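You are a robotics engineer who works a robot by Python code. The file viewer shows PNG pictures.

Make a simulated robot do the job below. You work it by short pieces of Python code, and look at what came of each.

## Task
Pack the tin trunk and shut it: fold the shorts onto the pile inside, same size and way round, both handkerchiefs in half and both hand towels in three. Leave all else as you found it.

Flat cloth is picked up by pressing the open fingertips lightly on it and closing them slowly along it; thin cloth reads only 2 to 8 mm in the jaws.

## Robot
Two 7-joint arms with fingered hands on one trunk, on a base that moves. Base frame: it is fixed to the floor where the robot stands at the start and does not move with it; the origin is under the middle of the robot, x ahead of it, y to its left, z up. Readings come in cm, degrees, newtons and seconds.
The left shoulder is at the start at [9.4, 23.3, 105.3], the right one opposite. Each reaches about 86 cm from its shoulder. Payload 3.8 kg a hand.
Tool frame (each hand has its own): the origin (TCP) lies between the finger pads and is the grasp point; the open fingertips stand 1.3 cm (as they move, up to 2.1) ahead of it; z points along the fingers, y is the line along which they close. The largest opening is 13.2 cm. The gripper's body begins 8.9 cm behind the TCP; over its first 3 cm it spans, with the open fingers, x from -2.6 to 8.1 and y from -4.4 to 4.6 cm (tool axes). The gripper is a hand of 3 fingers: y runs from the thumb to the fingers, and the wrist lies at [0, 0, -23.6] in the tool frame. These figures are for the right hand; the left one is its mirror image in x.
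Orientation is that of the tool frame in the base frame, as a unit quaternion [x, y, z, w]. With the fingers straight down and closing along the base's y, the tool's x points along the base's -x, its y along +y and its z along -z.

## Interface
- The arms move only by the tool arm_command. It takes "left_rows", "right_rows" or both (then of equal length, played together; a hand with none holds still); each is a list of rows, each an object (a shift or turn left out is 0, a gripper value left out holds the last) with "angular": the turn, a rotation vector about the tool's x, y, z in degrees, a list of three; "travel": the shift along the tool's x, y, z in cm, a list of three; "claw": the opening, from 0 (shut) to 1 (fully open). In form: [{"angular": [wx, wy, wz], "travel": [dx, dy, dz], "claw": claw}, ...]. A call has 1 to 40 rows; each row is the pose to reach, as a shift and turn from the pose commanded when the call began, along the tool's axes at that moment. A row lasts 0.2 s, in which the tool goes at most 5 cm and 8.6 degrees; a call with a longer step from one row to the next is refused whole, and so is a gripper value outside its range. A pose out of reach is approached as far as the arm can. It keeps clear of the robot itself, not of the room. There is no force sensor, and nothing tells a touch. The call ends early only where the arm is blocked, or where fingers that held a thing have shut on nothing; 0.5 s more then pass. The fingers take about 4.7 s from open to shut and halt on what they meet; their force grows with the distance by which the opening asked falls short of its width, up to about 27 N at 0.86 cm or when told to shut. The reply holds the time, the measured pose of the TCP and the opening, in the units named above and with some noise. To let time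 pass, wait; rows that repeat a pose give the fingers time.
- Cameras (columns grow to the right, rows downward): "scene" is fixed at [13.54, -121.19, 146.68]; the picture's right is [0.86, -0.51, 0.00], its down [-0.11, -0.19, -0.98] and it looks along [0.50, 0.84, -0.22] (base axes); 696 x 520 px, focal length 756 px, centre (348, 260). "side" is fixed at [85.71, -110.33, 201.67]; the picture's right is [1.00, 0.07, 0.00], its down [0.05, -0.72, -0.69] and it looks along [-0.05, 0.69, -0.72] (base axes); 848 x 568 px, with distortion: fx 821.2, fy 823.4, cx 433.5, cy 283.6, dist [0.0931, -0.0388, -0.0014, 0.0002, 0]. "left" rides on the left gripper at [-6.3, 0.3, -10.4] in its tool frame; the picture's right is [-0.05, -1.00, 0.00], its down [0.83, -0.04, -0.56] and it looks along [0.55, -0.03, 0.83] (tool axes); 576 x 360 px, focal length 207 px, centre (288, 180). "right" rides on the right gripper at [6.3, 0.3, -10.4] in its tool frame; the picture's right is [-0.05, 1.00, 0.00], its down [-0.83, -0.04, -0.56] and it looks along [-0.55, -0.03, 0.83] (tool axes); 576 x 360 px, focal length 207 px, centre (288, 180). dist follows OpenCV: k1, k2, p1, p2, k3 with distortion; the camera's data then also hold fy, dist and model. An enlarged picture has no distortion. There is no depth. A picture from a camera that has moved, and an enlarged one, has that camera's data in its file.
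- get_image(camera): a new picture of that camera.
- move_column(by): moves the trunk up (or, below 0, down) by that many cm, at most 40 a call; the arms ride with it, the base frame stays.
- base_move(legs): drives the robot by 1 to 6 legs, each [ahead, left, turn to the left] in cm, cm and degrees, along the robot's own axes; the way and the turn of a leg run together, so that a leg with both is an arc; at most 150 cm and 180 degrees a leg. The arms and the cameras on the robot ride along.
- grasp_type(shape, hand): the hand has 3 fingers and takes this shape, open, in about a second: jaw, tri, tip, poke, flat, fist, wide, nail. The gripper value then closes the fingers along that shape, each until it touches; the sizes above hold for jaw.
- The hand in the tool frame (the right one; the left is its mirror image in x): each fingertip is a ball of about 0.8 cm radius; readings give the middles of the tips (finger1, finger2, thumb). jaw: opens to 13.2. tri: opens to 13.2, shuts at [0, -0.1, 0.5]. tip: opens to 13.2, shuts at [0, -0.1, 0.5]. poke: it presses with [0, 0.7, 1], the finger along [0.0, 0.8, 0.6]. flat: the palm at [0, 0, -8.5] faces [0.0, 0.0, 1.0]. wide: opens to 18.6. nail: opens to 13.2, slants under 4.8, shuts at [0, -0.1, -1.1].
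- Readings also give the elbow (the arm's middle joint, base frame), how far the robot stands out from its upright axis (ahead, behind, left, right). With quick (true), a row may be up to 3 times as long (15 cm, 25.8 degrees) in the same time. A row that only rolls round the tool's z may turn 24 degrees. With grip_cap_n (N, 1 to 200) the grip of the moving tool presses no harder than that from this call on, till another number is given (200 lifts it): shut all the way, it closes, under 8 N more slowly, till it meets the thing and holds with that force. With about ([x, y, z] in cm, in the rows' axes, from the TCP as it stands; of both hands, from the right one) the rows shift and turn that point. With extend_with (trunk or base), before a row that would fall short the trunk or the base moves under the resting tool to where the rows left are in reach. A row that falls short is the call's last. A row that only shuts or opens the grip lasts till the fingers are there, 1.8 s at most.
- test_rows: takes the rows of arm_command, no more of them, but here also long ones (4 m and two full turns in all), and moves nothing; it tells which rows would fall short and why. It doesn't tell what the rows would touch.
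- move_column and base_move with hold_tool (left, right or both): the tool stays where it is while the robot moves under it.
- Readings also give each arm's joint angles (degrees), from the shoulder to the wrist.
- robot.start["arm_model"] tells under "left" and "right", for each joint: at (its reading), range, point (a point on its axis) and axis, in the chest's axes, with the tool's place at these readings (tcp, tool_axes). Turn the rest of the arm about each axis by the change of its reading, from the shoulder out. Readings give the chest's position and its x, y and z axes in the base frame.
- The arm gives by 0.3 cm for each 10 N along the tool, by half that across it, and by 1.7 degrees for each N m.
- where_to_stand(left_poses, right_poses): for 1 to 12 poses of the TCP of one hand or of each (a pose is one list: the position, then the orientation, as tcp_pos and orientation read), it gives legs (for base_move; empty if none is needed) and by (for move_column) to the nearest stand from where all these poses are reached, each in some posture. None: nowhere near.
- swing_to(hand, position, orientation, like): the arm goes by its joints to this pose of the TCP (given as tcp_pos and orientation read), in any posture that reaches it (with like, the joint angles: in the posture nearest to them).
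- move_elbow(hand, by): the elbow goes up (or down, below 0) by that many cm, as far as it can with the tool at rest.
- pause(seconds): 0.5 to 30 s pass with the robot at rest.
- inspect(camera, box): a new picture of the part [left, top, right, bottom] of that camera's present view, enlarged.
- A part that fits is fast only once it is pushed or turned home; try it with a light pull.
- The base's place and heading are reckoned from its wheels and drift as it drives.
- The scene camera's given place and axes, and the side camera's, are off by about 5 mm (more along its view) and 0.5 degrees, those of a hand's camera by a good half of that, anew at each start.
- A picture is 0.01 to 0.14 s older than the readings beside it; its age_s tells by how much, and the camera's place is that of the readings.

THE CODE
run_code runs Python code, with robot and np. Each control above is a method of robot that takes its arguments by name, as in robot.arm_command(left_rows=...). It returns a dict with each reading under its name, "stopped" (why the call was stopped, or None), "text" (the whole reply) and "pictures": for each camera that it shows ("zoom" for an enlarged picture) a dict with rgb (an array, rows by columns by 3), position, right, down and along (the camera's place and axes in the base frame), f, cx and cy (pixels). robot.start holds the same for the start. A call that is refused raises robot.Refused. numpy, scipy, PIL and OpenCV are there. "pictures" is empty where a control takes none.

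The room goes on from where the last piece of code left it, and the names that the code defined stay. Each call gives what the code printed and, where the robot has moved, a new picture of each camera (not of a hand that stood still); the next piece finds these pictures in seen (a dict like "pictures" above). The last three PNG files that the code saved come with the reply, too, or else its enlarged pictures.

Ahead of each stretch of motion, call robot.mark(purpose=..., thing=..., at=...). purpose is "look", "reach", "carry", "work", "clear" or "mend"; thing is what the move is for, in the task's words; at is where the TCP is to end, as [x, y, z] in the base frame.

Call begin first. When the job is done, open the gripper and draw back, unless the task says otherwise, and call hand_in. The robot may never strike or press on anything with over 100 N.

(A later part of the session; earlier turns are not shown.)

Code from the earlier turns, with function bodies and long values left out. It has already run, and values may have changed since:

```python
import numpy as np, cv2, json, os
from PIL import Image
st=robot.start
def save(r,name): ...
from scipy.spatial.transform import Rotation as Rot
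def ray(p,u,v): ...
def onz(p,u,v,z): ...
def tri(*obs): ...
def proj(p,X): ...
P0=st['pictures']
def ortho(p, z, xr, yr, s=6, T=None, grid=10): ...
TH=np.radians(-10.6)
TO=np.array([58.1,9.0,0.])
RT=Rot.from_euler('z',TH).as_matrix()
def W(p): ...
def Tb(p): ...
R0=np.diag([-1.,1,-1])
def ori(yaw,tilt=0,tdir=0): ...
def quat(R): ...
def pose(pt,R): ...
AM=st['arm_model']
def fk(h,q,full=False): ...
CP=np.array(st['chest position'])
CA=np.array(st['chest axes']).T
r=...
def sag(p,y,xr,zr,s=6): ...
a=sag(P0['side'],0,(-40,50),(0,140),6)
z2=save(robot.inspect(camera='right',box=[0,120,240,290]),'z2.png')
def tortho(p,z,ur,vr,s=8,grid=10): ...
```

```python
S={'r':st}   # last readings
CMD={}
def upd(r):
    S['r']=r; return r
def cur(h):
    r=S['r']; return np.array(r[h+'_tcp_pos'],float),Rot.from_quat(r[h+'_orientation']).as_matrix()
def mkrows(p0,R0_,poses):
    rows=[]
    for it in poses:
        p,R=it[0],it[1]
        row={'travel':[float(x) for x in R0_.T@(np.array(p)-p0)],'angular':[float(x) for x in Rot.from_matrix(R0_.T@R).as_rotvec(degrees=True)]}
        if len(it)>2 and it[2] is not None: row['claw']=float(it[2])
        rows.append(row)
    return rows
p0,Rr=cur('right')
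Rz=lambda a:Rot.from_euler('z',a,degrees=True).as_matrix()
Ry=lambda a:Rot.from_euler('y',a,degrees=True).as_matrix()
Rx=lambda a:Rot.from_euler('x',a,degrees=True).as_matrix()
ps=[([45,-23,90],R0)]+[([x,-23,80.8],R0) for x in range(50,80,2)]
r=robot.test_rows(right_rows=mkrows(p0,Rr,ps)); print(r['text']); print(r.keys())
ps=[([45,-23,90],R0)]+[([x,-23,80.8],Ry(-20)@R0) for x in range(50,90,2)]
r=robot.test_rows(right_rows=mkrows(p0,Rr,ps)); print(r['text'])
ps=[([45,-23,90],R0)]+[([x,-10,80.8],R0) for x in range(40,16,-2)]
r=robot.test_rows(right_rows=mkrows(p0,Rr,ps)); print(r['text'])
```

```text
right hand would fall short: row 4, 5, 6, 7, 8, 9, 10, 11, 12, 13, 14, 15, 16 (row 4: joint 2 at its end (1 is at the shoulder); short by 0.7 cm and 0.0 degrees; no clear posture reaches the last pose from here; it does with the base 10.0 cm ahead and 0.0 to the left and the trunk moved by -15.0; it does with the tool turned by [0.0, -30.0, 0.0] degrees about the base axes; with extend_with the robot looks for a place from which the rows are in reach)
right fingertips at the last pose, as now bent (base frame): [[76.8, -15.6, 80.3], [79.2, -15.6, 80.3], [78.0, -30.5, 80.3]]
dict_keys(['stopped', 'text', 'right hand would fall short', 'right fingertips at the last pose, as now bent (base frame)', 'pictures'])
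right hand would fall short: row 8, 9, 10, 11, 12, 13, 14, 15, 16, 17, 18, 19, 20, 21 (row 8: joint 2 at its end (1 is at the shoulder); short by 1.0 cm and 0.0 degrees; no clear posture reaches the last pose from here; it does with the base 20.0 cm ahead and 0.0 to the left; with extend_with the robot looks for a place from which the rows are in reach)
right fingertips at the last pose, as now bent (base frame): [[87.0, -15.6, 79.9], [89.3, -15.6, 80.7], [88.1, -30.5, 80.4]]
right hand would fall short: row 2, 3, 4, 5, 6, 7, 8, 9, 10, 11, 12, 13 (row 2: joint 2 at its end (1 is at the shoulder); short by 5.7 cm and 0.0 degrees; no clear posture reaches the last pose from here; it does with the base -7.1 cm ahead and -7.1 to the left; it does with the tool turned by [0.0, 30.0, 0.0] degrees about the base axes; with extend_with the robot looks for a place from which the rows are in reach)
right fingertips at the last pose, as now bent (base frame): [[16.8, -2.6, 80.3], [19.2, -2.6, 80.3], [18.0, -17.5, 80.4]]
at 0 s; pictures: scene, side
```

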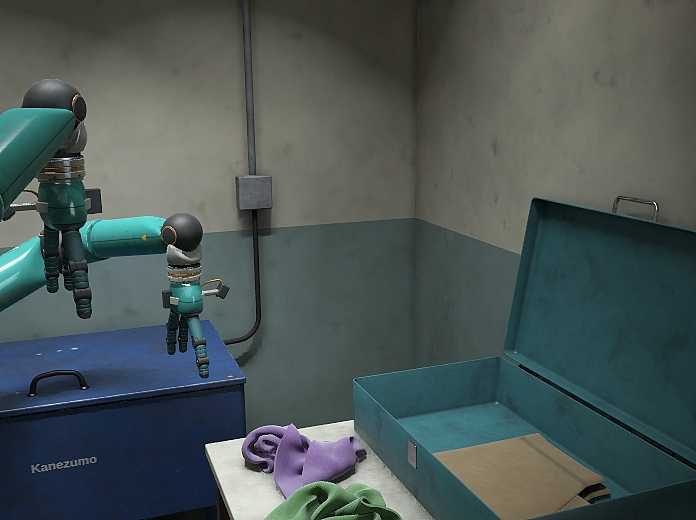

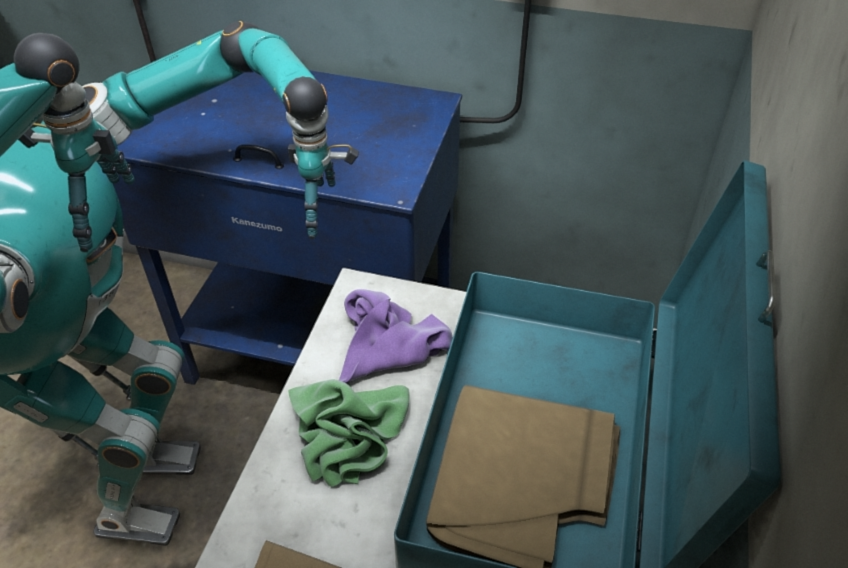

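```python
from scipy.optimize import least_squares
_M={}
for h in AM:
    m=AM[h]; a=np.array(m['axis']); a/=np.linalg.norm(a,axis=1)[:,None]
    K=np.array([[[0,-x[2],x[1]],[x[2],0,-x[0]],[-x[1],x[0],0]] for x in a])
    _M[h]=dict(a=a,p=np.array(m['point']),K=K,K2=K@K,at=np.array(m['at']),tcp=np.array(m['tcp']),Rt=np.array(m['tool_axes']).T,rng=np.array(m['range']))
def fk(h,q):
    m=_M[h];R=np.eye(3);t=np.zeros(3);pts=np.zeros((7,3));axs=np.zeros((7,3));d=np.radians(np.asarray(q)-m['at'])
    for i in range(7):
        pts[i]=R@m['p'][i]+t;axs[i]=R@m['a'][i]
        Ri=np.eye(3)+np.sin(d[i])*m['K'][i]+(1-np.cos(d[i]))*m['K2'][i]
        t=t+R@(m['p'][i]-Ri@m['p'][i]);R=R@Ri
    return R@m['tcp']+t,R@m['Rt'],pts,axs
def ikc(h,p,R,q0,qpref=None,it=80,wp=0.15):
    """IK in chest axes"""
    m=_M[h];q=np.array(q0,float);lo=m['rng'][:,0]+2;hi=m['rng'][:,1]-2
    qpref=q.copy() if qpref is None else np.array(qpref,float)
    for k in range(it):
        t,Rc,pts,axs=fk(h,q)
        e=np.r_[p-t,20*Rot.from_matrix(R@Rc.T).as_rotvec()]
        J=np.vstack([np.cross(axs,t-pts).T,20*axs.T])
        free=np.ones(7,bool)
        for _ in range(3):
            Jf=J*free;Ji=Jf.T@np.linalg.inv(Jf@Jf.T+1.0*np.eye(6))
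            dq=Ji@e+(np.eye(7)-Ji@Jf)@(np.radians(qpref-q)*free)*(wp if k<it-15 else 0)
            dq=np.degrees(dq);s=max(1,np.abs(dq).max()/15);dq/=s
            bad=((q+dq<lo)|(q+dq>hi))&free
            if not bad.any():break
            free&=~bad
        q=np.clip(q+dq,lo,hi)
    t,Rc,pts,axs=fk(h,q)
    return q,np.linalg.norm(p-t),np.degrees(np.linalg.norm(Rot.from_matrix(R@Rc.T).as_rotvec())),pts
def chest():
    r=S['r']; return np.array(r['chest position']),np.array(r['chest axes']).T
def ik(h,p,R,q0,qpref=None,ch=None):
    c,A=ch or chest()
    q,ep,er,pts=ikc(h,A.T@(np.array(p,float)-c),A.T@R,q0,qpref)
    return q,ep,er,pts@A.T+c
np.set_printoptions(suppress=True,precision=1,linewidth=160)
for h,sg in(('left',1),('right',-1)):
  for yaw in (0,90,180,270):
    for x,y in((50,20),(68,20),(35,10)):
      best=[]
      for s3 in (-1,1):
       for s7 in (-100,0,100):
        q,ep,er,pts=ik(h,[x,sg*y,81],Rz(yaw)@R0,[90,40,s3*60,80,s3*60,60,s7],[90,40,s3*50,80,s3*60,60,0])
        best.append((ep+er+0.001*np.abs(q-[90,40,0,80,0,0,0]).sum()-0.002*pts[3][2],q,ep,er,pts[3]))
      b=min(best,key=lambda t:t[0]);print(h,yaw,x,y,b[1],round(b[2],1),round(b[3],1),b[4])
```

```text
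left 0 50 20 [ 99.7  69.8 -63.  109.3 -90.   91.4 -27.4] 0.0 0.0 [ 33.7  45.  103.9]
left 0 68 20 [113.3  46.  -74.6  50.7 -88.7  89.5 -60.2] 0.0 0.0 [ 40.7  32.2 104.8]
left 0 35 10 [103.4  58.3 -64.9 135.8 -90.3  93.8  10.4] 0.0 0.0 [ 37.5  39.7 102.7]
left 90 50 20 [ 99.7  69.7 -62.9 109.3 -90.   91.5  62.6] 0.0 0.0 [ 33.7  45.  103.9]
left 90 68 20 [113.5  46.  -75.1  50.7 -88.3  89.3  29.8] 0.0 0.0 [ 40.7  32.2 104.9]
left 90 35 10 [103.2  58.2 -64.7 135.8 -90.3  94.  100.4] 0.0 0.0 [ 37.5  39.7 102.6]
left 180 50 20 [153.1 -19.  136.8 108.8  79.7  71.4  38.6] 0.0 0.0 [ 30.   -0.4 113.6]
left 180 68 20 [113.8  46.1 -75.9  50.7 -87.7  88.9 119.7] 0.0 0.0 [ 40.7  32.2 105.1]
left 180 35 10 [ 103.7   58.4  -65.3  135.8  -90.2   93.4 -169.6] 0.0 0.0 [ 37.5  39.8 102.9]
left 270 50 20 [  99.8   69.8  -63.1  109.3  -90.    91.4 -117.4] 0.0 0.0 [ 33.7  45.1 103.9]
left 270 68 20 [ 113.2   45.9  -74.4   50.7  -88.9   89.6 -150.2] 0.0 0.0 [ 40.7  32.2 104.8]
left 270 35 10 [103.5  58.4 -65.1 135.8 -90.2  93.6 -79.6] 0.0 0.0 [ 37.5  39.8 102.8]
right 0 50 20 [153.1 -19.  136.8 108.8  79.7  71.4  38.6] 0.0 0.0 [ 30.    0.4 113.6]
right 0 68 20 [113.8  46.1 -75.9  50.7 -87.7  89.  119.7] 0.0 0.0 [ 40.7 -32.2 105.1]
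right 0 35 10 [ 103.7   58.4  -65.3  135.8  -90.2   93.4 -169.6] 0.0 0.0 [ 37.5 -39.8 102.9]
right 90 50 20 [ 99.7  69.7 -62.9 109.3 -90.   91.5  62.6] 0.0 0.0 [ 33.7 -45.  103.9]
right 90 68 20 [113.5  46.  -75.1  50.6 -88.3  89.3  29.7] 0.0 0.0 [ 40.7 -32.2 104.9]
right 90 35 10 [103.2  58.2 -64.7 135.7 -90.3  94.  100.4] 0.0 0.0 [ 37.5 -39.7 102.6]
right 180 50 20 [ 99.7  69.8 -63.  109.3 -90.   91.4 -27.4] 0.0 0.0 [ 33.7 -45.  103.9]
right 180 68 20 [113.3  46.  -74.6  50.7 -88.7  89.4 -60.2] 0.0 0.0 [ 40.7 -32.2 104.9]
right 180 35 10 [103.4  58.3 -64.9 135.8 -90.3  93.8  10.4] 0.0 0.0 [ 37.5 -39.7 102.7]
right 270 50 20 [  99.8   69.8  -63.1  109.3  -90.    91.4 -117.4] 0.0 0.0 [ 33.7 -45.1 103.9]
right 270 68 20 [ 113.2   46.   -74.4   50.7  -88.9   89.6 -150.2] 0.0 0.0 [ 40.7 -32.2 104.8]
right 270 35 10 [103.5  58.4 -65.1 135.8 -90.2  93.6 -79.6] 0.0 0.0 [ 37.5 -39.7 102.8]
at 0 s; pictures: none, as the robot has not moved
```

```python
print(tri((P0['side'],413,210),(P0['scene'],245,380)), tri((P0['side'],461,94),(P0['scene'],210,321)))
def chest_at(u,v,hd,dz=0):
    """chest pose in base frame for a stand given in table frame"""
    Rb=RT@Rz(hd); o=W([u,v,0]); return o+Rb@(CP+[0,0,dz]),Rb@CA
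QN=[105,55,-70,90,-85,90,-20]
def show(h,pt,R,stand,q0=QN):
    ch=chest_at(*stand); q,ep,er,pts=ik(h,W(pt),R,q0,QN,ch)
    Rb=RT@Rz(stand[2]);o=W([stand[0],stand[1],0])
    print(h,pt,q,round(ep,1),round(er,1),'el',(pts[3]-o)@Rb,'wr',(pts[5]-o)@Rb); return q
for hd in (15,25):
  print(hd)
  a=(-18,-84,hd);b=(-18,-108,hd)
  show('right',[53,-75,81],ori(180,12,10),a);show('left',[11.5,-64,81],ori(0),a)
  show('right',[53,-78.5,91],ori(180,12,10),a);show('left',[11.5,-78.5,99],ori(0),a)
  show('right',[53,-106,81],ori(180,12,10),b);show('left',[11.5,-117,81],ori(0),b)
```

```text
(array([71.9, 21.9, 85.9]), [0.42, 0.42]) (array([80.1, 65.5, 86.2]), [0.63, 0.63])
15
right [53, -75, 81] [115.7  36.3 -75.5  52.5 -98.   80.8 -32.8] 0.0 0.0 el [ 41.7 -26.7 104.6] wr [ 66.   -9.2 104.1]
left [11.5, -64, 81] [105.3  62.7 -67.7 139.8 -89.3  90.5  -4. ] 0.0 0.0 el [ 36.4  41.5 104.3] wr [ 33.7  11.7 104.6]
right [53, -78.5, 91] [122.5  43.6 -72.4  56.8 -94.6  90.  -34.8] 0.0 0.0 el [ 40.9 -29.6 109.6] wr [ 65.1 -12.6 114.1]
left [11.5, -78.5, 99] [136.8  39.1 -60.7 118.  -62.5  97.7   9. ] 0.0 0.0 el [ 39.4  25.5 117.3] wr [ 29.9  -2.3 122.6]
right [53, -106, 81] [111.7  48.7 -73.5  66.2 -98.4  81.1 -32. ] 0.0 0.0 el [ 40.2 -33.8 104.5] wr [ 64.2 -16.  104.1]
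left [11.5, -117, 81] [121.6   7.7 -74.  103.6 -91.4  91.6  16.6] 0.0 0.0 el [ 39.3  10.6 103.9] wr [ 26.2 -16.3 104.6]
25
right [53, -75, 81] [109.6  55.3 -72.8  70.8 -98.9  82.  -24.2] 0.0 0.0 el [ 38.7 -37.4 104.7] wr [ 63.4 -20.6 104.1]
left [11.5, -64, 81] [109.1  50.6 -69.9 130.8 -90.2  91.8 -10.7] 0.0 0.0 el [ 39.7  35.2 103.7] wr [ 35.2   5.7 104.6]
right [53, -78.5, 91] [116.7  62.1 -69.3  73.5 -94.4  91.7 -27.4] 0.0 0.0 el [ 37.1 -39.7 109.2] wr [ 61.9 -23.7 114.1]
left [11.5, -78.5, 99] [138.   29.3 -60.8 110.3 -65.5  98.7   1. ] 0.0 0.0 el [ 39.5  20.  116.9] wr [ 29.1  -7.5 122.6]
right [53, -106, 81] [105.3  66.5 -70.7  80.8 -98.   81.1 -25.7] 0.0 0.0 el [ 35.3 -43.1 105. ] wr [ 60.4 -26.9 104.1]
left [11.5, -117, 81] [124.4  -1.2 -73.9  95.9 -91.3  91.    8.3] 0.0 0.0 el [ 36.8   5.9 104.2] wr [ 22.9 -20.6 104.6]
at 0 s; pictures: none, as the robot has not moved
```

```python
from scipy.spatial.transform import Slerp
from scipy.interpolate import PchipInterpolator
CLAW={'left':1.0,'right':1.0}
def sync(hs=('left','right')):
    for h in hs: CMD[h]=cur(h)
sync()
def brief(r=None):
    r=r or S['r']
    if r.get('stopped'): print('STOPPED',r['stopped'])
    for h in('left','right'):
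        p=np.array(r[h+'_tcp_pos'])
        print(h,'T',np.array2string(Tb(p),precision=2),'err',np.array2string((p-CMD[h][0])@RT,precision=2),'gap',r[h+'_finger_gap'],'q',np.array(r[h+'_joint angles']))
def path(h,wps,n=None,step=3.5,astep=7.0,ease=True):
    """wps: list of (table pos or None, R or None, claw or None); smooth curve from the commanded pose"""
    p0,Rc=CMD[h];P=[p0];Rs=[Rc];C=[CLAW[h]]
    for w in wps:
        P.append(W(w[0]) if w[0] is not None else P[-1]);Rs.append(w[1] if len(w)>1 and w[1] is not None else Rs[-1]);C.append(w[2] if len(w)>2 and w[2] is not None else C[-1])
    P=np.array(P);RR=Rot.from_matrix(np.array(Rs))
    d=np.linalg.norm(np.diff(P,axis=0),axis=1)/step;a=np.degrees((RR[1:]*RR[:-1].inv()).magnitude())/astep
    seg=np.maximum(np.maximum(d,a),np.maximum(np.abs(np.diff(C))*13.2/0.55,1e-3));t=np.r_[0,np.cumsum(seg)]
    fP=PchipInterpolator(t,P) if len(t)>2 else (lambda s:P[0]+(P[1]-P[0])*s/t[-1]);fR=Slerp(t,RR)
    def gen(n):
        s=np.arange(1,n+1)/n
        if ease: s=0.55*s+0.45*(3*s*s-2*s**3)
        s=np.clip(s*t[-1],0,t[-1])
        return [(fP(x),fR(x).as_matrix(),float(np.interp(x,t,C))) for x in s]
    def ok(g):
        pp=np.array([p0]+[x[0] for x in g]);rr=Rot.from_matrix(np.array([Rc]+[x[1] for x in g]))
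        return np.linalg.norm(np.diff(pp,axis=0),axis=1).max()<4.9 and np.degrees((rr[1:]*rr[:-1].inv()).magnitude()).max()<8.4
    if n is not None: return gen(n)
    n=max(1,int(np.ceil(t[-1])))
    while not ok(gen(n)): n+=1
    return gen(n)
def play(L=None,Rr=None,test=False,quiet=False,**kw):
    seq={h:s for h,s in(('left',L),('right',Rr)) if s}
    if test:
        a={}
        for h,s in seq.items():
            k=int(np.ceil(len(s)/40)); ss=s[::-1][::k][::-1]
            a[h+'_rows']=mkrows(*CMD[h],ss)
        r=robot.test_rows(**a);print('\n'.join(l for l in r['text'].split('\n') if 'fingertips at' not in l));return r
    n=len(next(iter(seq.values())));k=int(np.ceil(n/40));m=int(np.ceil(n/k))
    for i in range(0,n,m):
        a={h+'_rows':mkrows(*CMD[h],s[i:i+m]) for h,s in seq.items()}
        r=upd(robot.arm_command(**a,**kw))
        if r['stopped']:
            print(r['text']);sync(seq.keys());break
        for h,s in seq.items():
            e=s[i:i+m][-1];CMD[h]=(np.array(e[0]),e[1])
            if len(e)>2 and e[2] is not None: CLAW[h]=e[2]
    if not quiet: brief()
    return r
def go(left=None,right=None,test=False,step=3.5,astep=7.0,ease=True,**kw):
    d={h:w for h,w in(('left',left),('right',right)) if w}
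    n=max(len(path(h,w,None,step,astep,ease)) for h,w in d.items())
    s={h:path(h,w,n,step,astep,ease) for h,w in d.items()}
    return play(s.get('left'),s.get('right'),test,**kw)
def stand():
    x,y,a=S['r']['robot x, y, heading'];p=Tb([x,y,0]);return np.array([p[0],p[1],a-np.degrees(TH)])
def drive(*targets,**kw):
    u,v,a=stand();legs=[]
    for (u2,v2,a2) in targets:
        da=np.radians(a2-a);d=Rz(-a)[:2,:2]@np.array([u2-u,v2-v])
        if abs(da)>1e-3:   # a leg with a turn is an arc
            V=np.array([[np.sin(da),-(1-np.cos(da))],[1-np.cos(da),np.sin(da)]])/da; d=np.linalg.solve(V,d)
        legs.append([float(d[0]),float(d[1]),float(a2-a)]);u,v,a=u2,v2,a2
    r=upd(robot.base_move(legs=legs,**kw));sync();print('stand',stand(),r['stopped']);return r
RL=Ry(-25)@R0; RRr=Ry(-25)@Rz(180)@R0
robot.mark(purpose='reach',thing='shorts',at=[52,24,112])
go(left=[(Tb([52,24,112]),RL,0.6)])
q,ep,er,pts=ik('right',[54,-24,112],RRr,QN,QN);print(q,ep,er)
robot.mark(purpose='reach',thing='shorts',at=[54,-24,112])
r=upd(robot.swing_to(hand='right',position=[54,-24,112],orientation=quat(RRr),like=[float(x) for x in q]));sync();brief();print(r['text'])
```

```text
left T [ -8.77  13.63 112.05] err [-0.01  0.01  0.05] gap 8.33 q [145.7  83.  -72.9 104.  -78.2 100.  -35.5]
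right T [-21.27 -34.52 120.95] err [ 0.   -0.01  0.  ] gap 13.19 q [ 27.  146.4  50.2  90.1 -27.  113.7 141.1]
[131.4  77.4 -54.4  99.5 -85.4 107.7 -36.6] 4.263256414560601e-14 2.6030168459509154e-14
left T [ -8.74  13.58 112.  ] err [0. 0. 0.] gap 7.91 q [145.7  82.9 -73.  103.9 -78.2 100.  -35.5]
right T [  2.02 -33.17 112.  ] err [0. 0. 0.] gap 13.19 q [133.8  78.3 -57.9  99.7 -84.2 105.9 -36.6]
time_s: 6.8
left_tcp_pos: [52.01, 23.96, 112.0]
left_orientation: [0.002, 0.976, 0.0, 0.216]
left_finger_gap: 7.91
left_shape: jaw
left_fingertips: [[-1.2, 4.69, 0.49], [1.2, 4.64, 0.5], [0.05, -4.87, 0.38]]
left_joint angles: [145.7, 82.9, -73.0, 103.9, -78.2, 100.0, -35.5]
left_elbow: [26.99, 46.1, 120.11]
right_tcp_pos: [53.98, -23.97, 112.0]
right_orientation: [0.976, -0.001, 0.217, -0.001]
right_finger_gap: 13.19
right_shape: jaw
right_fingertips: [[1.15, 7.38, 0.44], [-1.17, 7.47, 0.48], [0.06, -7.49, 0.42]]
right_joint angles: [133.8, 78.3, -57.9, 99.7, -84.2, 105.9, -36.6]
right_elbow: [30.0, -45.09, 117.5]
trunk travel left (down, up): [-34.2, 14.0]
robot x, y, heading: [-0.09, 0.16, 0.0]
stands out: [56.0, 28.0, 53.0, 52.0]
chest position: [4.81, 0.0, 104.11]
chest axes: [[0.8684, 0.0, -0.4958], [0.0, 1.0, 0.0], [0.4958, 0.0, 0.8684]]
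at 7 s; pictures: scene, right, left, side
```

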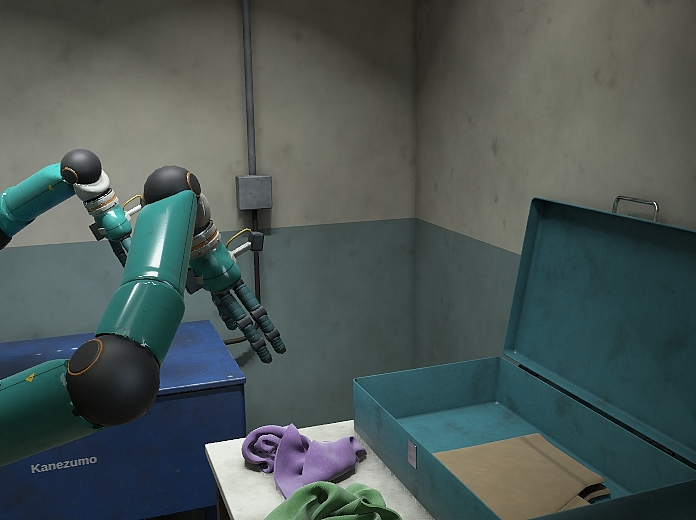

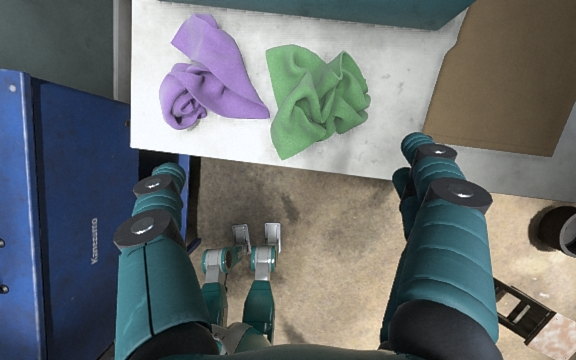

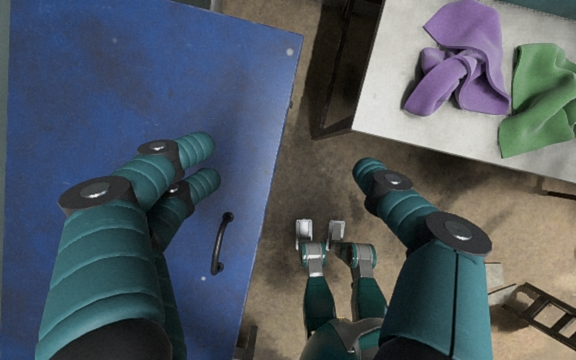

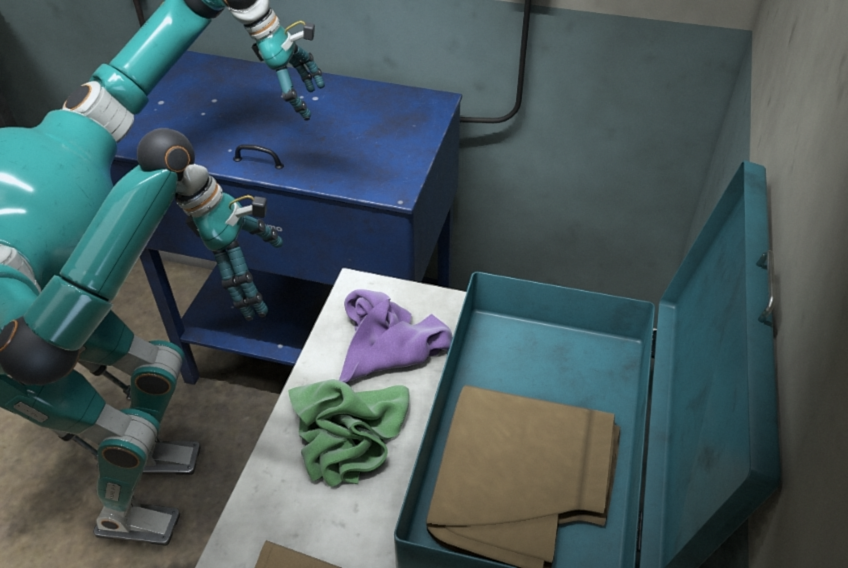

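```python
P1=dict(seen)
def emu(stand_,pt,R):
    u,v,a=stand_;Rb=RT@Rz(a);o=W([u,v,0])
    x,y,hd=S['r']['robot x, y, heading'];Rn=Rz(hd)
    return (np.array([x,y,0])+Rn@Rb.T@(W(pt)-o),Rn@Rb.T@R)
def tst(L=None,Rr=None):
    a={}
    if L:a['left_rows']=mkrows(*CMD['left'],L)
    if Rr:a['right_rows']=mkrows(*CMD['right'],Rr)
    r=robot.test_rows(**a);print('\n'.join(l[:330] for l in r['text'].split('\n') if 'fingertips at' not in l))
for U,hd,va,vb,tl in((-18,18,-84,-114,12),(-17,10,-80,-114,15),(-19,22,-86,-116,8)):
    a=(U,va,hd);b=(U,vb,hd);d=(va-vb)/2;print(a,b)
    L=[emu(a,[14,-64,92],ori(0)),emu(a,[11.5,-64,81],ori(0)),emu(a,[11.5,-90.5+d,98],ori(0)),emu(b,[11.5,-112,92],ori(0)),emu(b,[11.5,-117,81],ori(0)),emu(b,[11.5,-121,82],ori(0))]
    Rr=[emu(a,[50,-75,92],ori(180,tl)),emu(a,[53,-75,81],ori(180,tl)),emu(a,[53,-90.5+d,88],ori(180,tl)),emu(b,[53,-106,86],ori(180,tl)),emu(b,[53,-106,81],ori(180,tl)),emu(b,[53,-110,82],ori(180,tl))]
    tst(L,Rr)
```

```text
(-18, -84, 18) (-18, -114, 18)
every row is in reach
(-17, -80, 10) (-17, -114, 10)
every row is in reach
(-19, -86, 22) (-19, -116, 22)
every row is in reach
at 7 s; pictures: scene, side
```

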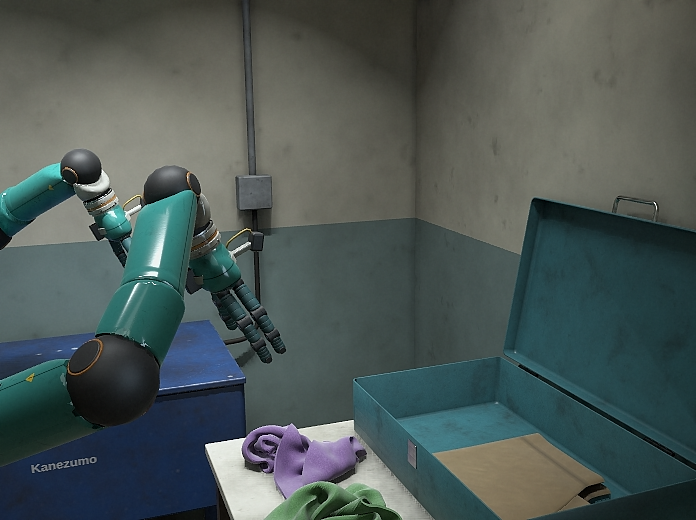

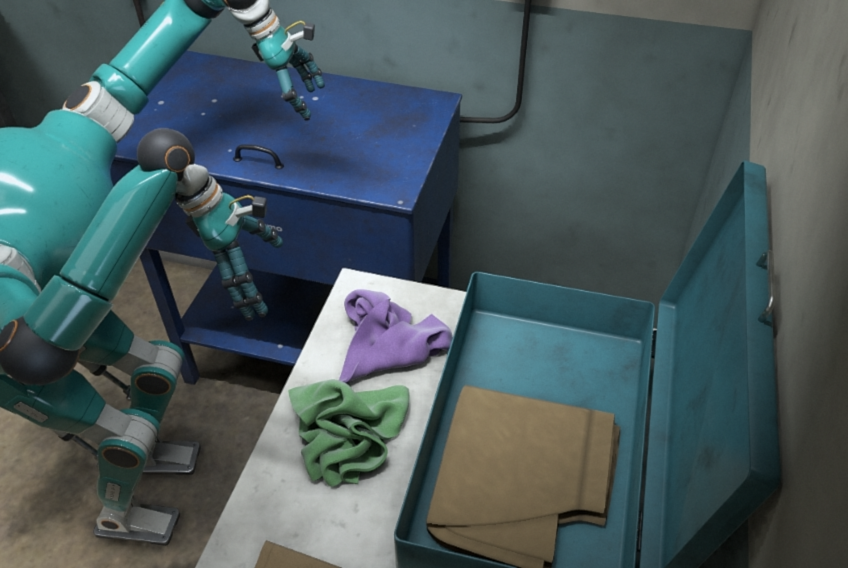

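```python
print('leg foot',Tb(onz(P0['right'],73,73,0)),'left leg foot',Tb(onz(P0['right'],333,106,0)))
z=save(robot.inspect(camera='right',box=[456,160,576,360]),'z1.png')
tortho(P1['right'],0,(-100,40),(-260,-60),5,20).save('a.png')
for U,hd,va,vb,tl in((-19,22,-86,-116,0),(-19,25,-88,-116,0),(-18,20,-87,-112,5),(-20,28,-90,-118,0)):
    a=(U,va,hd);b=(U,vb,hd);d=(va-vb)/2;print(a,b)
    L=[emu(a,[14,-64,92],ori(0)),emu(a,[11.5,-64,81],ori(0)),emu(a,[11.5,-90.5+d,98],ori(0)),emu(b,[11.5,-112,92],ori(0)),emu(b,[11.5,-117,81],ori(0)),emu(b,[11.5,-121,82],ori(0))]
    Rr=[emu(a,[50,-75,92],ori(180,tl)),emu(a,[53,-73,81],ori(180,tl)),emu(a,[53,-90.5+d,88],ori(180,tl)),emu(b,[53,-106,86],ori(180,tl)),emu(b,[53,-106,81],ori(180,tl)),emu(b,[53,-110,82],ori(180,tl))]
    tst(L,Rr)
```

```text
leg foot [   1.7 -151.9    0. ] left leg foot [ 0.5 -2.4  0. ]
(-19, -86, 22) (-19, -116, 22)
right hand would fall short: row 2 (row 2: the arm is stretched; short by 0.7 cm and 0.0 degrees; another posture of the arm reaches the last pose; with extend_with the robot looks for a place from which the rows are in reach)
(-19, -88, 25) (-19, -116, 25)
every row is in reach
(-18, -87, 20) (-18, -112, 20)
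every row is in reach
(-20, -90, 28) (-20, -118, 28)
right hand would fall short: row 2, 3 (row 2: the arm is stretched; short by 2.0 cm and 0.0 degrees; another posture of the arm reaches the last pose; with extend_with the robot looks for a place from which the rows are in reach)
at 7 s; pictures: scene, side, z1.png, a.png
```

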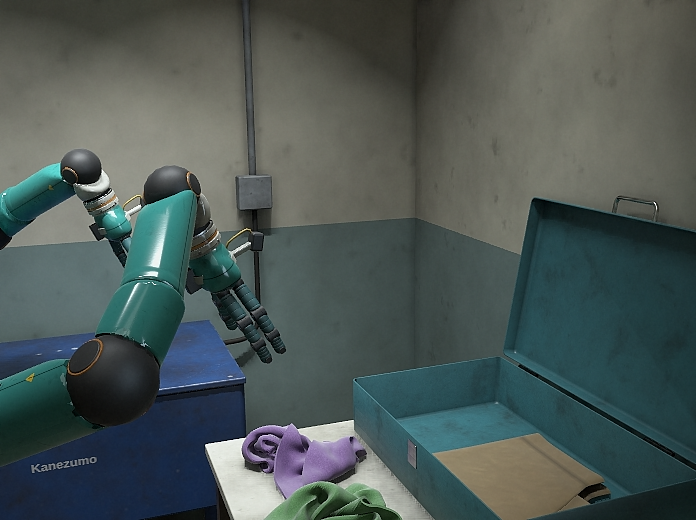

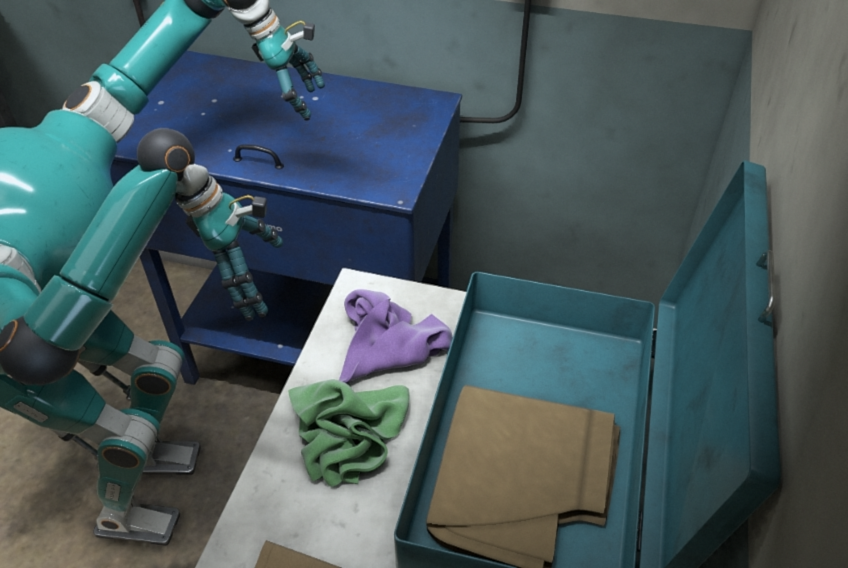

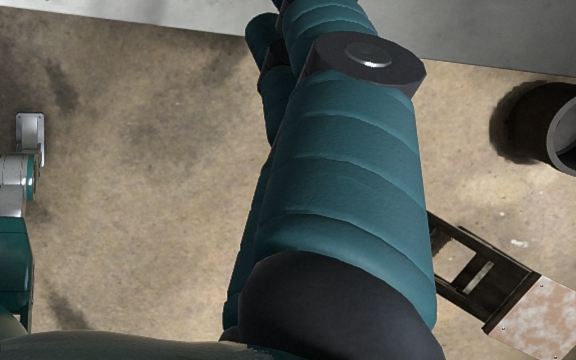

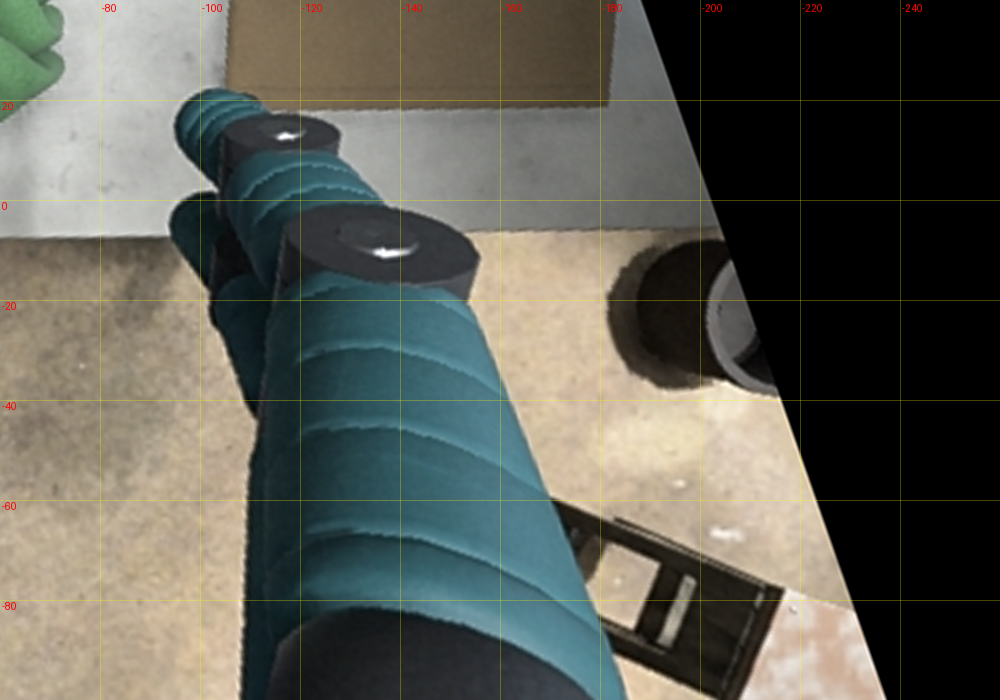

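```python
robot.mark(purpose='reach',thing='shorts',at=[float(x) for x in W([41,-87,112])])
drive((-18,-84,20));brief()
```

```text
stand [-17.4 -82.9  21.3] None
left T [ 21.94 -41.74 112.04] err [0. 0. 0.] gap 7.91 q [145.7  82.9 -73.  103.9 -78.2 100.  -35.5]
right T [ 41.2  -85.69 112.02] err [0. 0. 0.] gap 13.19 q [133.8  78.4 -57.9  99.7 -84.2 105.9 -36.5]
at 14 s; pictures: scene, right, left, side
```

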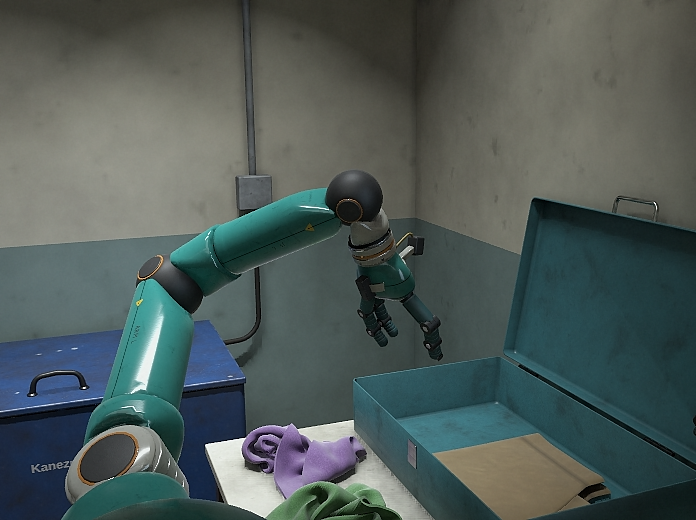

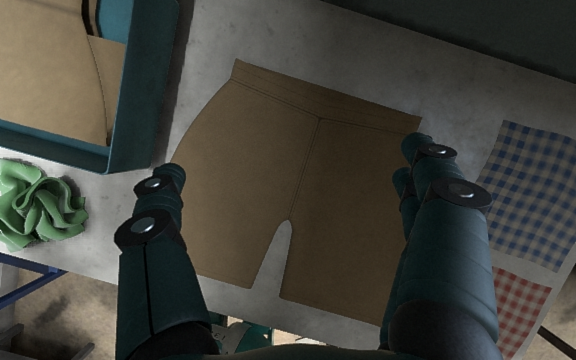

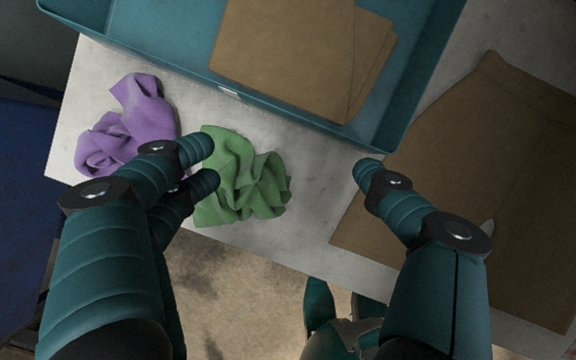

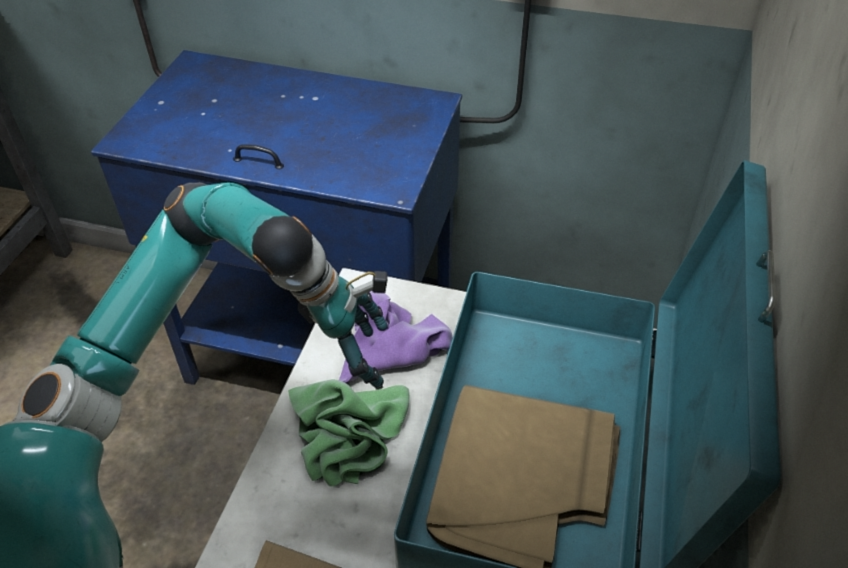

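```python
def hi(cam,k=3):
    Wd,H=(576,360) if cam in('left','right') else ((848,568) if cam=='side' else (696,520))
    tiles=[]
    for j in range(k):
        for i in range(k):
            b=[max(0,int(i*Wd/k)-3),max(0,int(j*H/k)-2),min(Wd,int((i+1)*Wd/k)+3),min(H,int((j+1)*H/k)+2)]
            tiles.append((i,j,robot.inspect(camera=cam,box=b)['pictures']['zoom']))
    b=st['pictures'][cam];f=b['f']*k;cx=b['cx']*k;cy=b['cy']*k
    out=np.zeros((H*k,Wd*k,3),np.uint8)
    for i,j,t in tiles:
        U,V=np.meshgrid(np.arange(i*Wd,(i+1)*Wd),np.arange(j*H,(j+1)*H))
        out[j*H:(j+1)*H,i*Wd:(i+1)*Wd]=cv2.remap(t['rgb'],((U-cx)/f*t['f']+t['cx']).astype(np.float32),((V-cy)/f*t['f']+t['cy']).astype(np.float32),cv2.INTER_CUBIC,borderMode=cv2.BORDER_REPLICATE)
    p={a:t[a] for a in('position','right','down','along')};p.update(f=f,cx=cx,cy=cy,rgb=out);return p
def gam(I,g=0.7): return Image.fromarray((255*(np.array(I)/255.)**g).astype(np.uint8))
HR=hi('right');HL=hi('left')
gam(tortho(HR,79.8,(-5,72),(-160,-35),12)).save('a.png')
gam(tortho(HL,79.8,(-5,65),(-110,5),12)).save('b.png')
gam(Image.fromarray(HR['rgb'])).save('c.png')
```

```text
at 14 s; pictures: a.png, b.png, c.png
```

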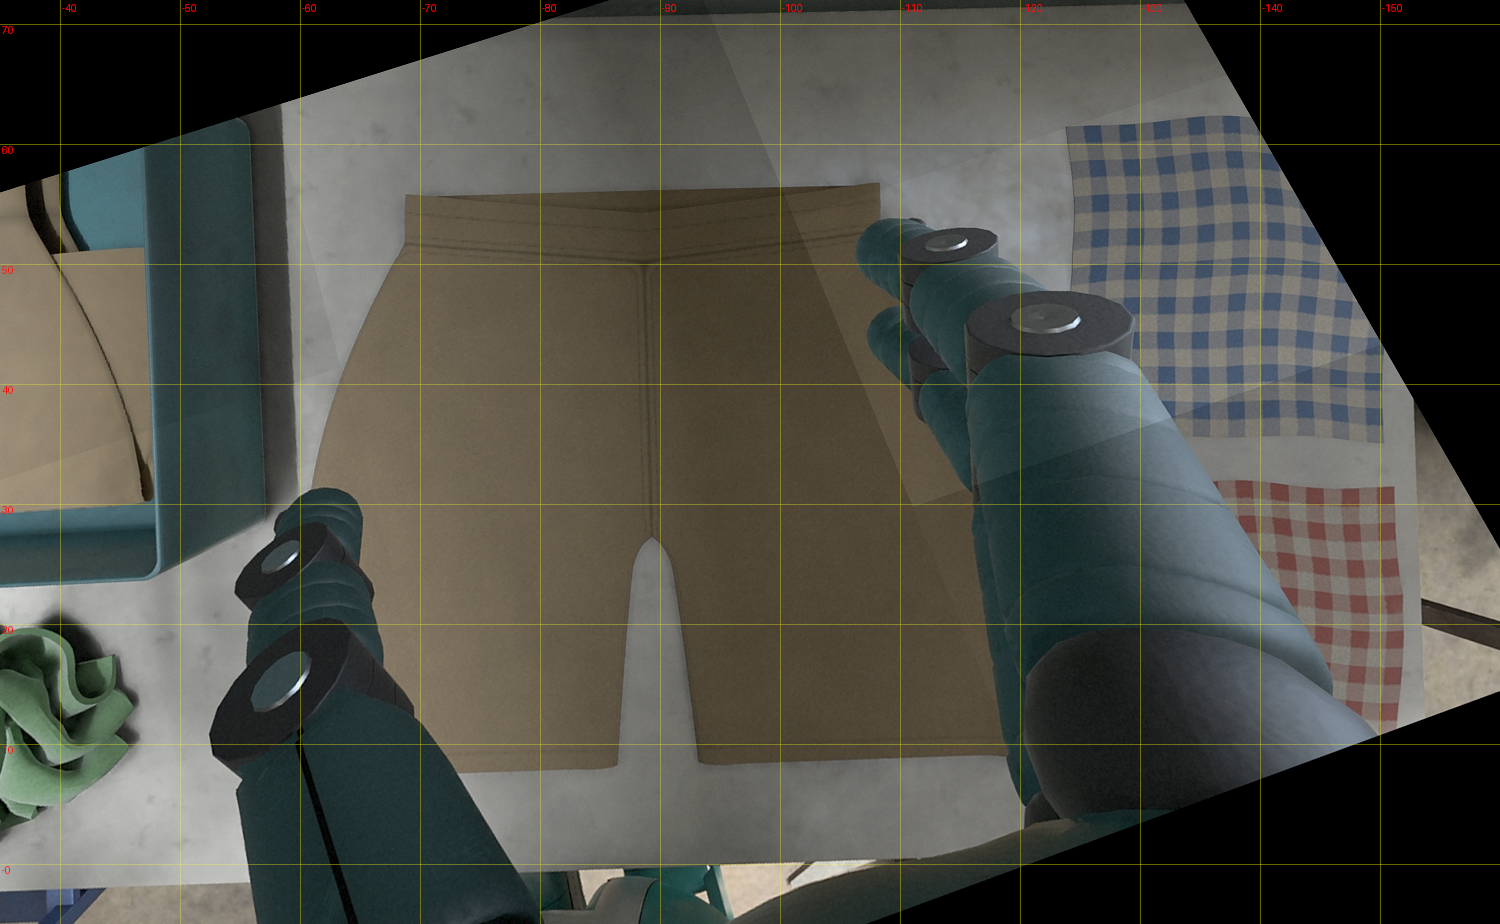

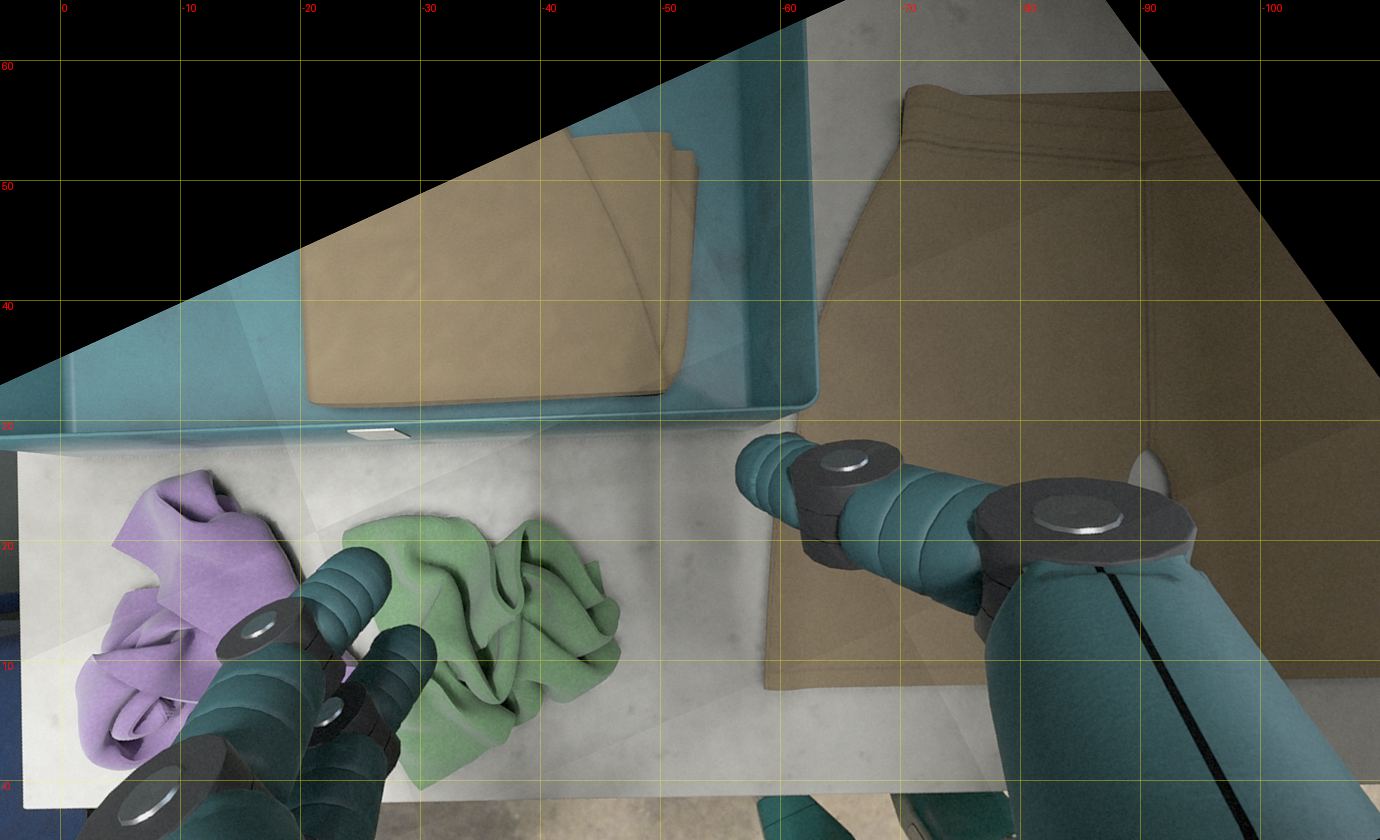

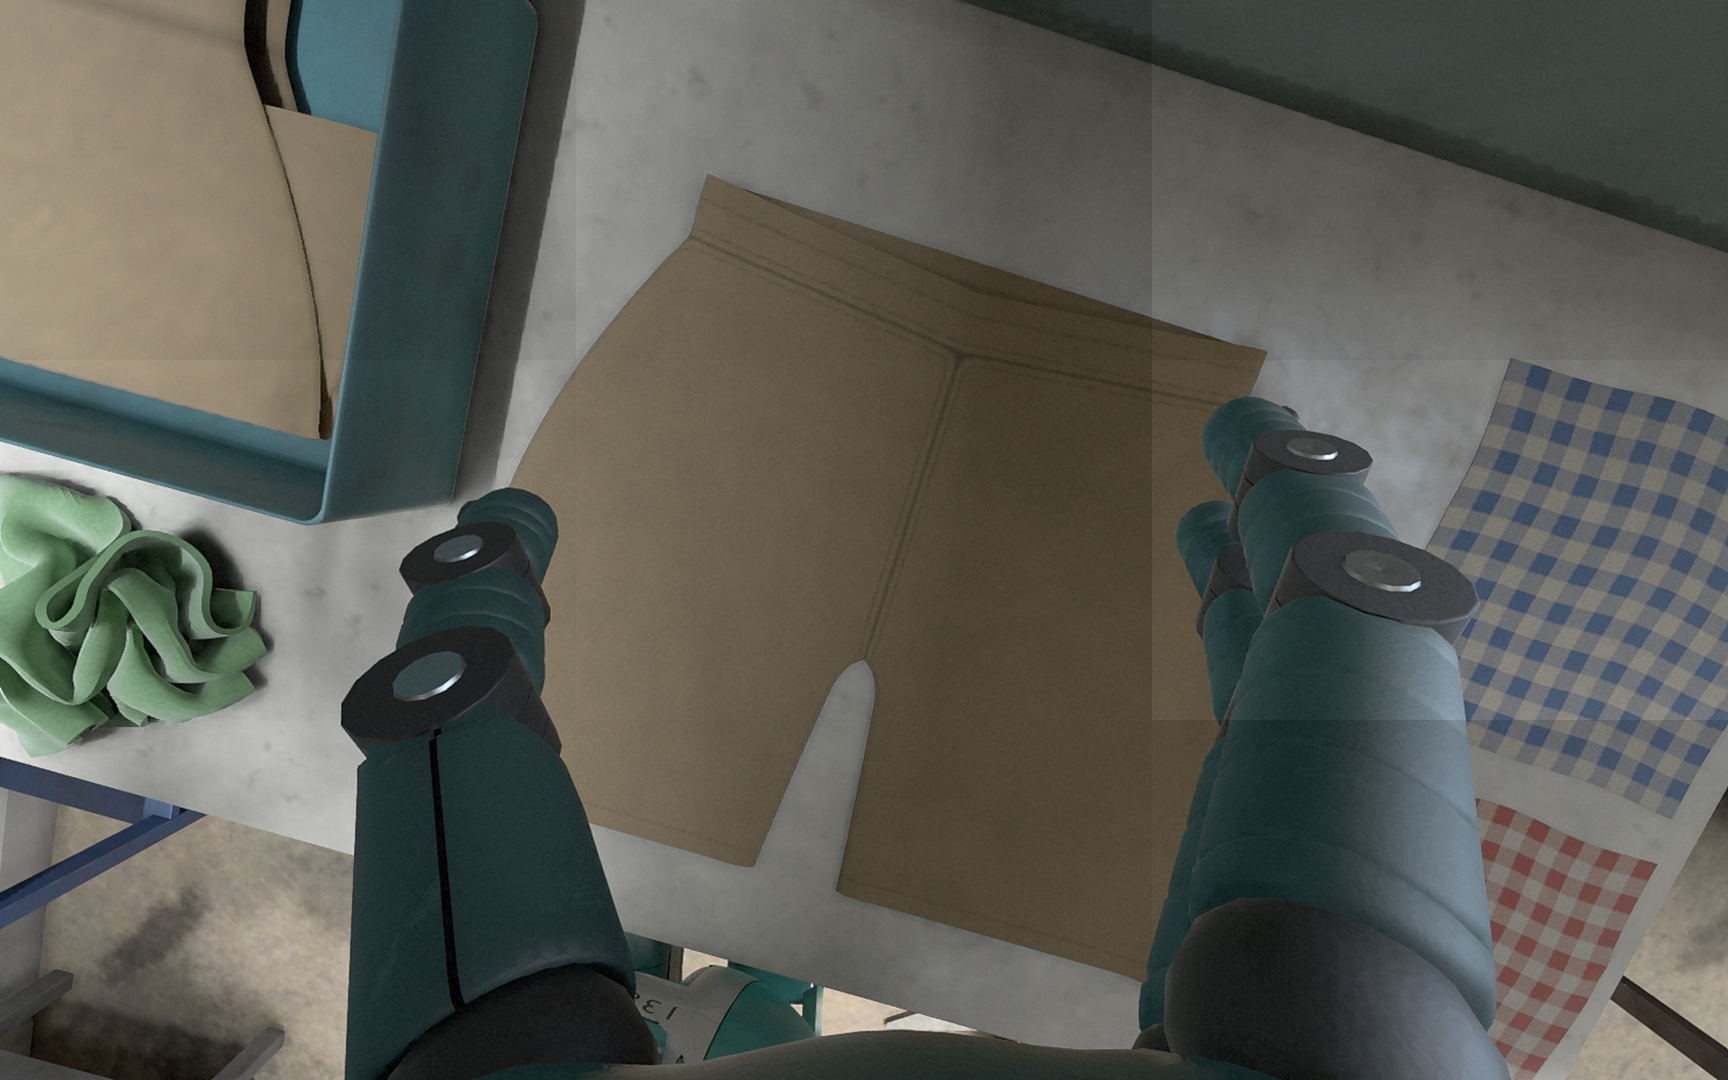

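```python
def o2t(c,r,ur,vr,s): return np.array([ur[1]-r/s,vr[1]-c/s])
def px(p,t,z): return proj(p,W([t[0],t[1],z]))[0]
gR=((-5,72),(-160,-35),12);gL=((-5,65),(-110,5),12)
for nm,a,b in (('crotch',(652,537),(1148,450)),('junction',(645,263),(1145,163)),('waist L',(405,195),(906,87)),('trunk top corner',(157,575),(816,405)),('pile corner',(150,500),(665,393))):
    X,e=tri((HR,*px(HR,o2t(*a,*gR),79.8)),(HL,*px(HL,o2t(*b,*gL),79.8)));print(nm,np.array2string(Tb(X),precision=2),e)
print(Tb(HR['position']),Tb(HL['position']))
def zoomat(cam,pt,half=40):
    p=robot.get_image(camera=cam)['pictures'][cam];u,v=proj(p,W(pt))[0];H,Wd=p['rgb'].shape[:2]
    hw=half;hh=half*H/Wd;u=np.clip(u,hw,Wd-hw);v=np.clip(v,hh,H-hh)
    return robot.inspect(camera=cam,box=[int(u-hw),int(v-hh),int(u+hw),int(v+hh)])['pictures']['zoom']
def sv(p,n,g=0.7,k=1.5):
    I=gam(Image.fromarray(p['rgb']),g);I.resize((int(I.width*k),int(I.height*k)),Image.LANCZOS).save(n)
sv(zoomat('left',[54,-71,80],45),'z1.png');sv(zoomat('left',[9,-60,80],45),'z2.png')
```

```text
crotch [ 27.51 -89.29  80.93] [0.15, 0.15]
junction [ 50.02 -88.51  81.57] [0.26, 0.26]
waist L [ 55.63 -69.24  81.79] [0.49, 0.49]
trunk top corner [ 28.97 -57.5   91.06] [0.21, 0.21]
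pile corner [ 31.38 -49.9   82.75] [0.27, 0.27]
[ 42.5 -85.4 124.1] [ 23.1 -41.  124.2]
at 14 s; pictures: z1.png, z2.png
```

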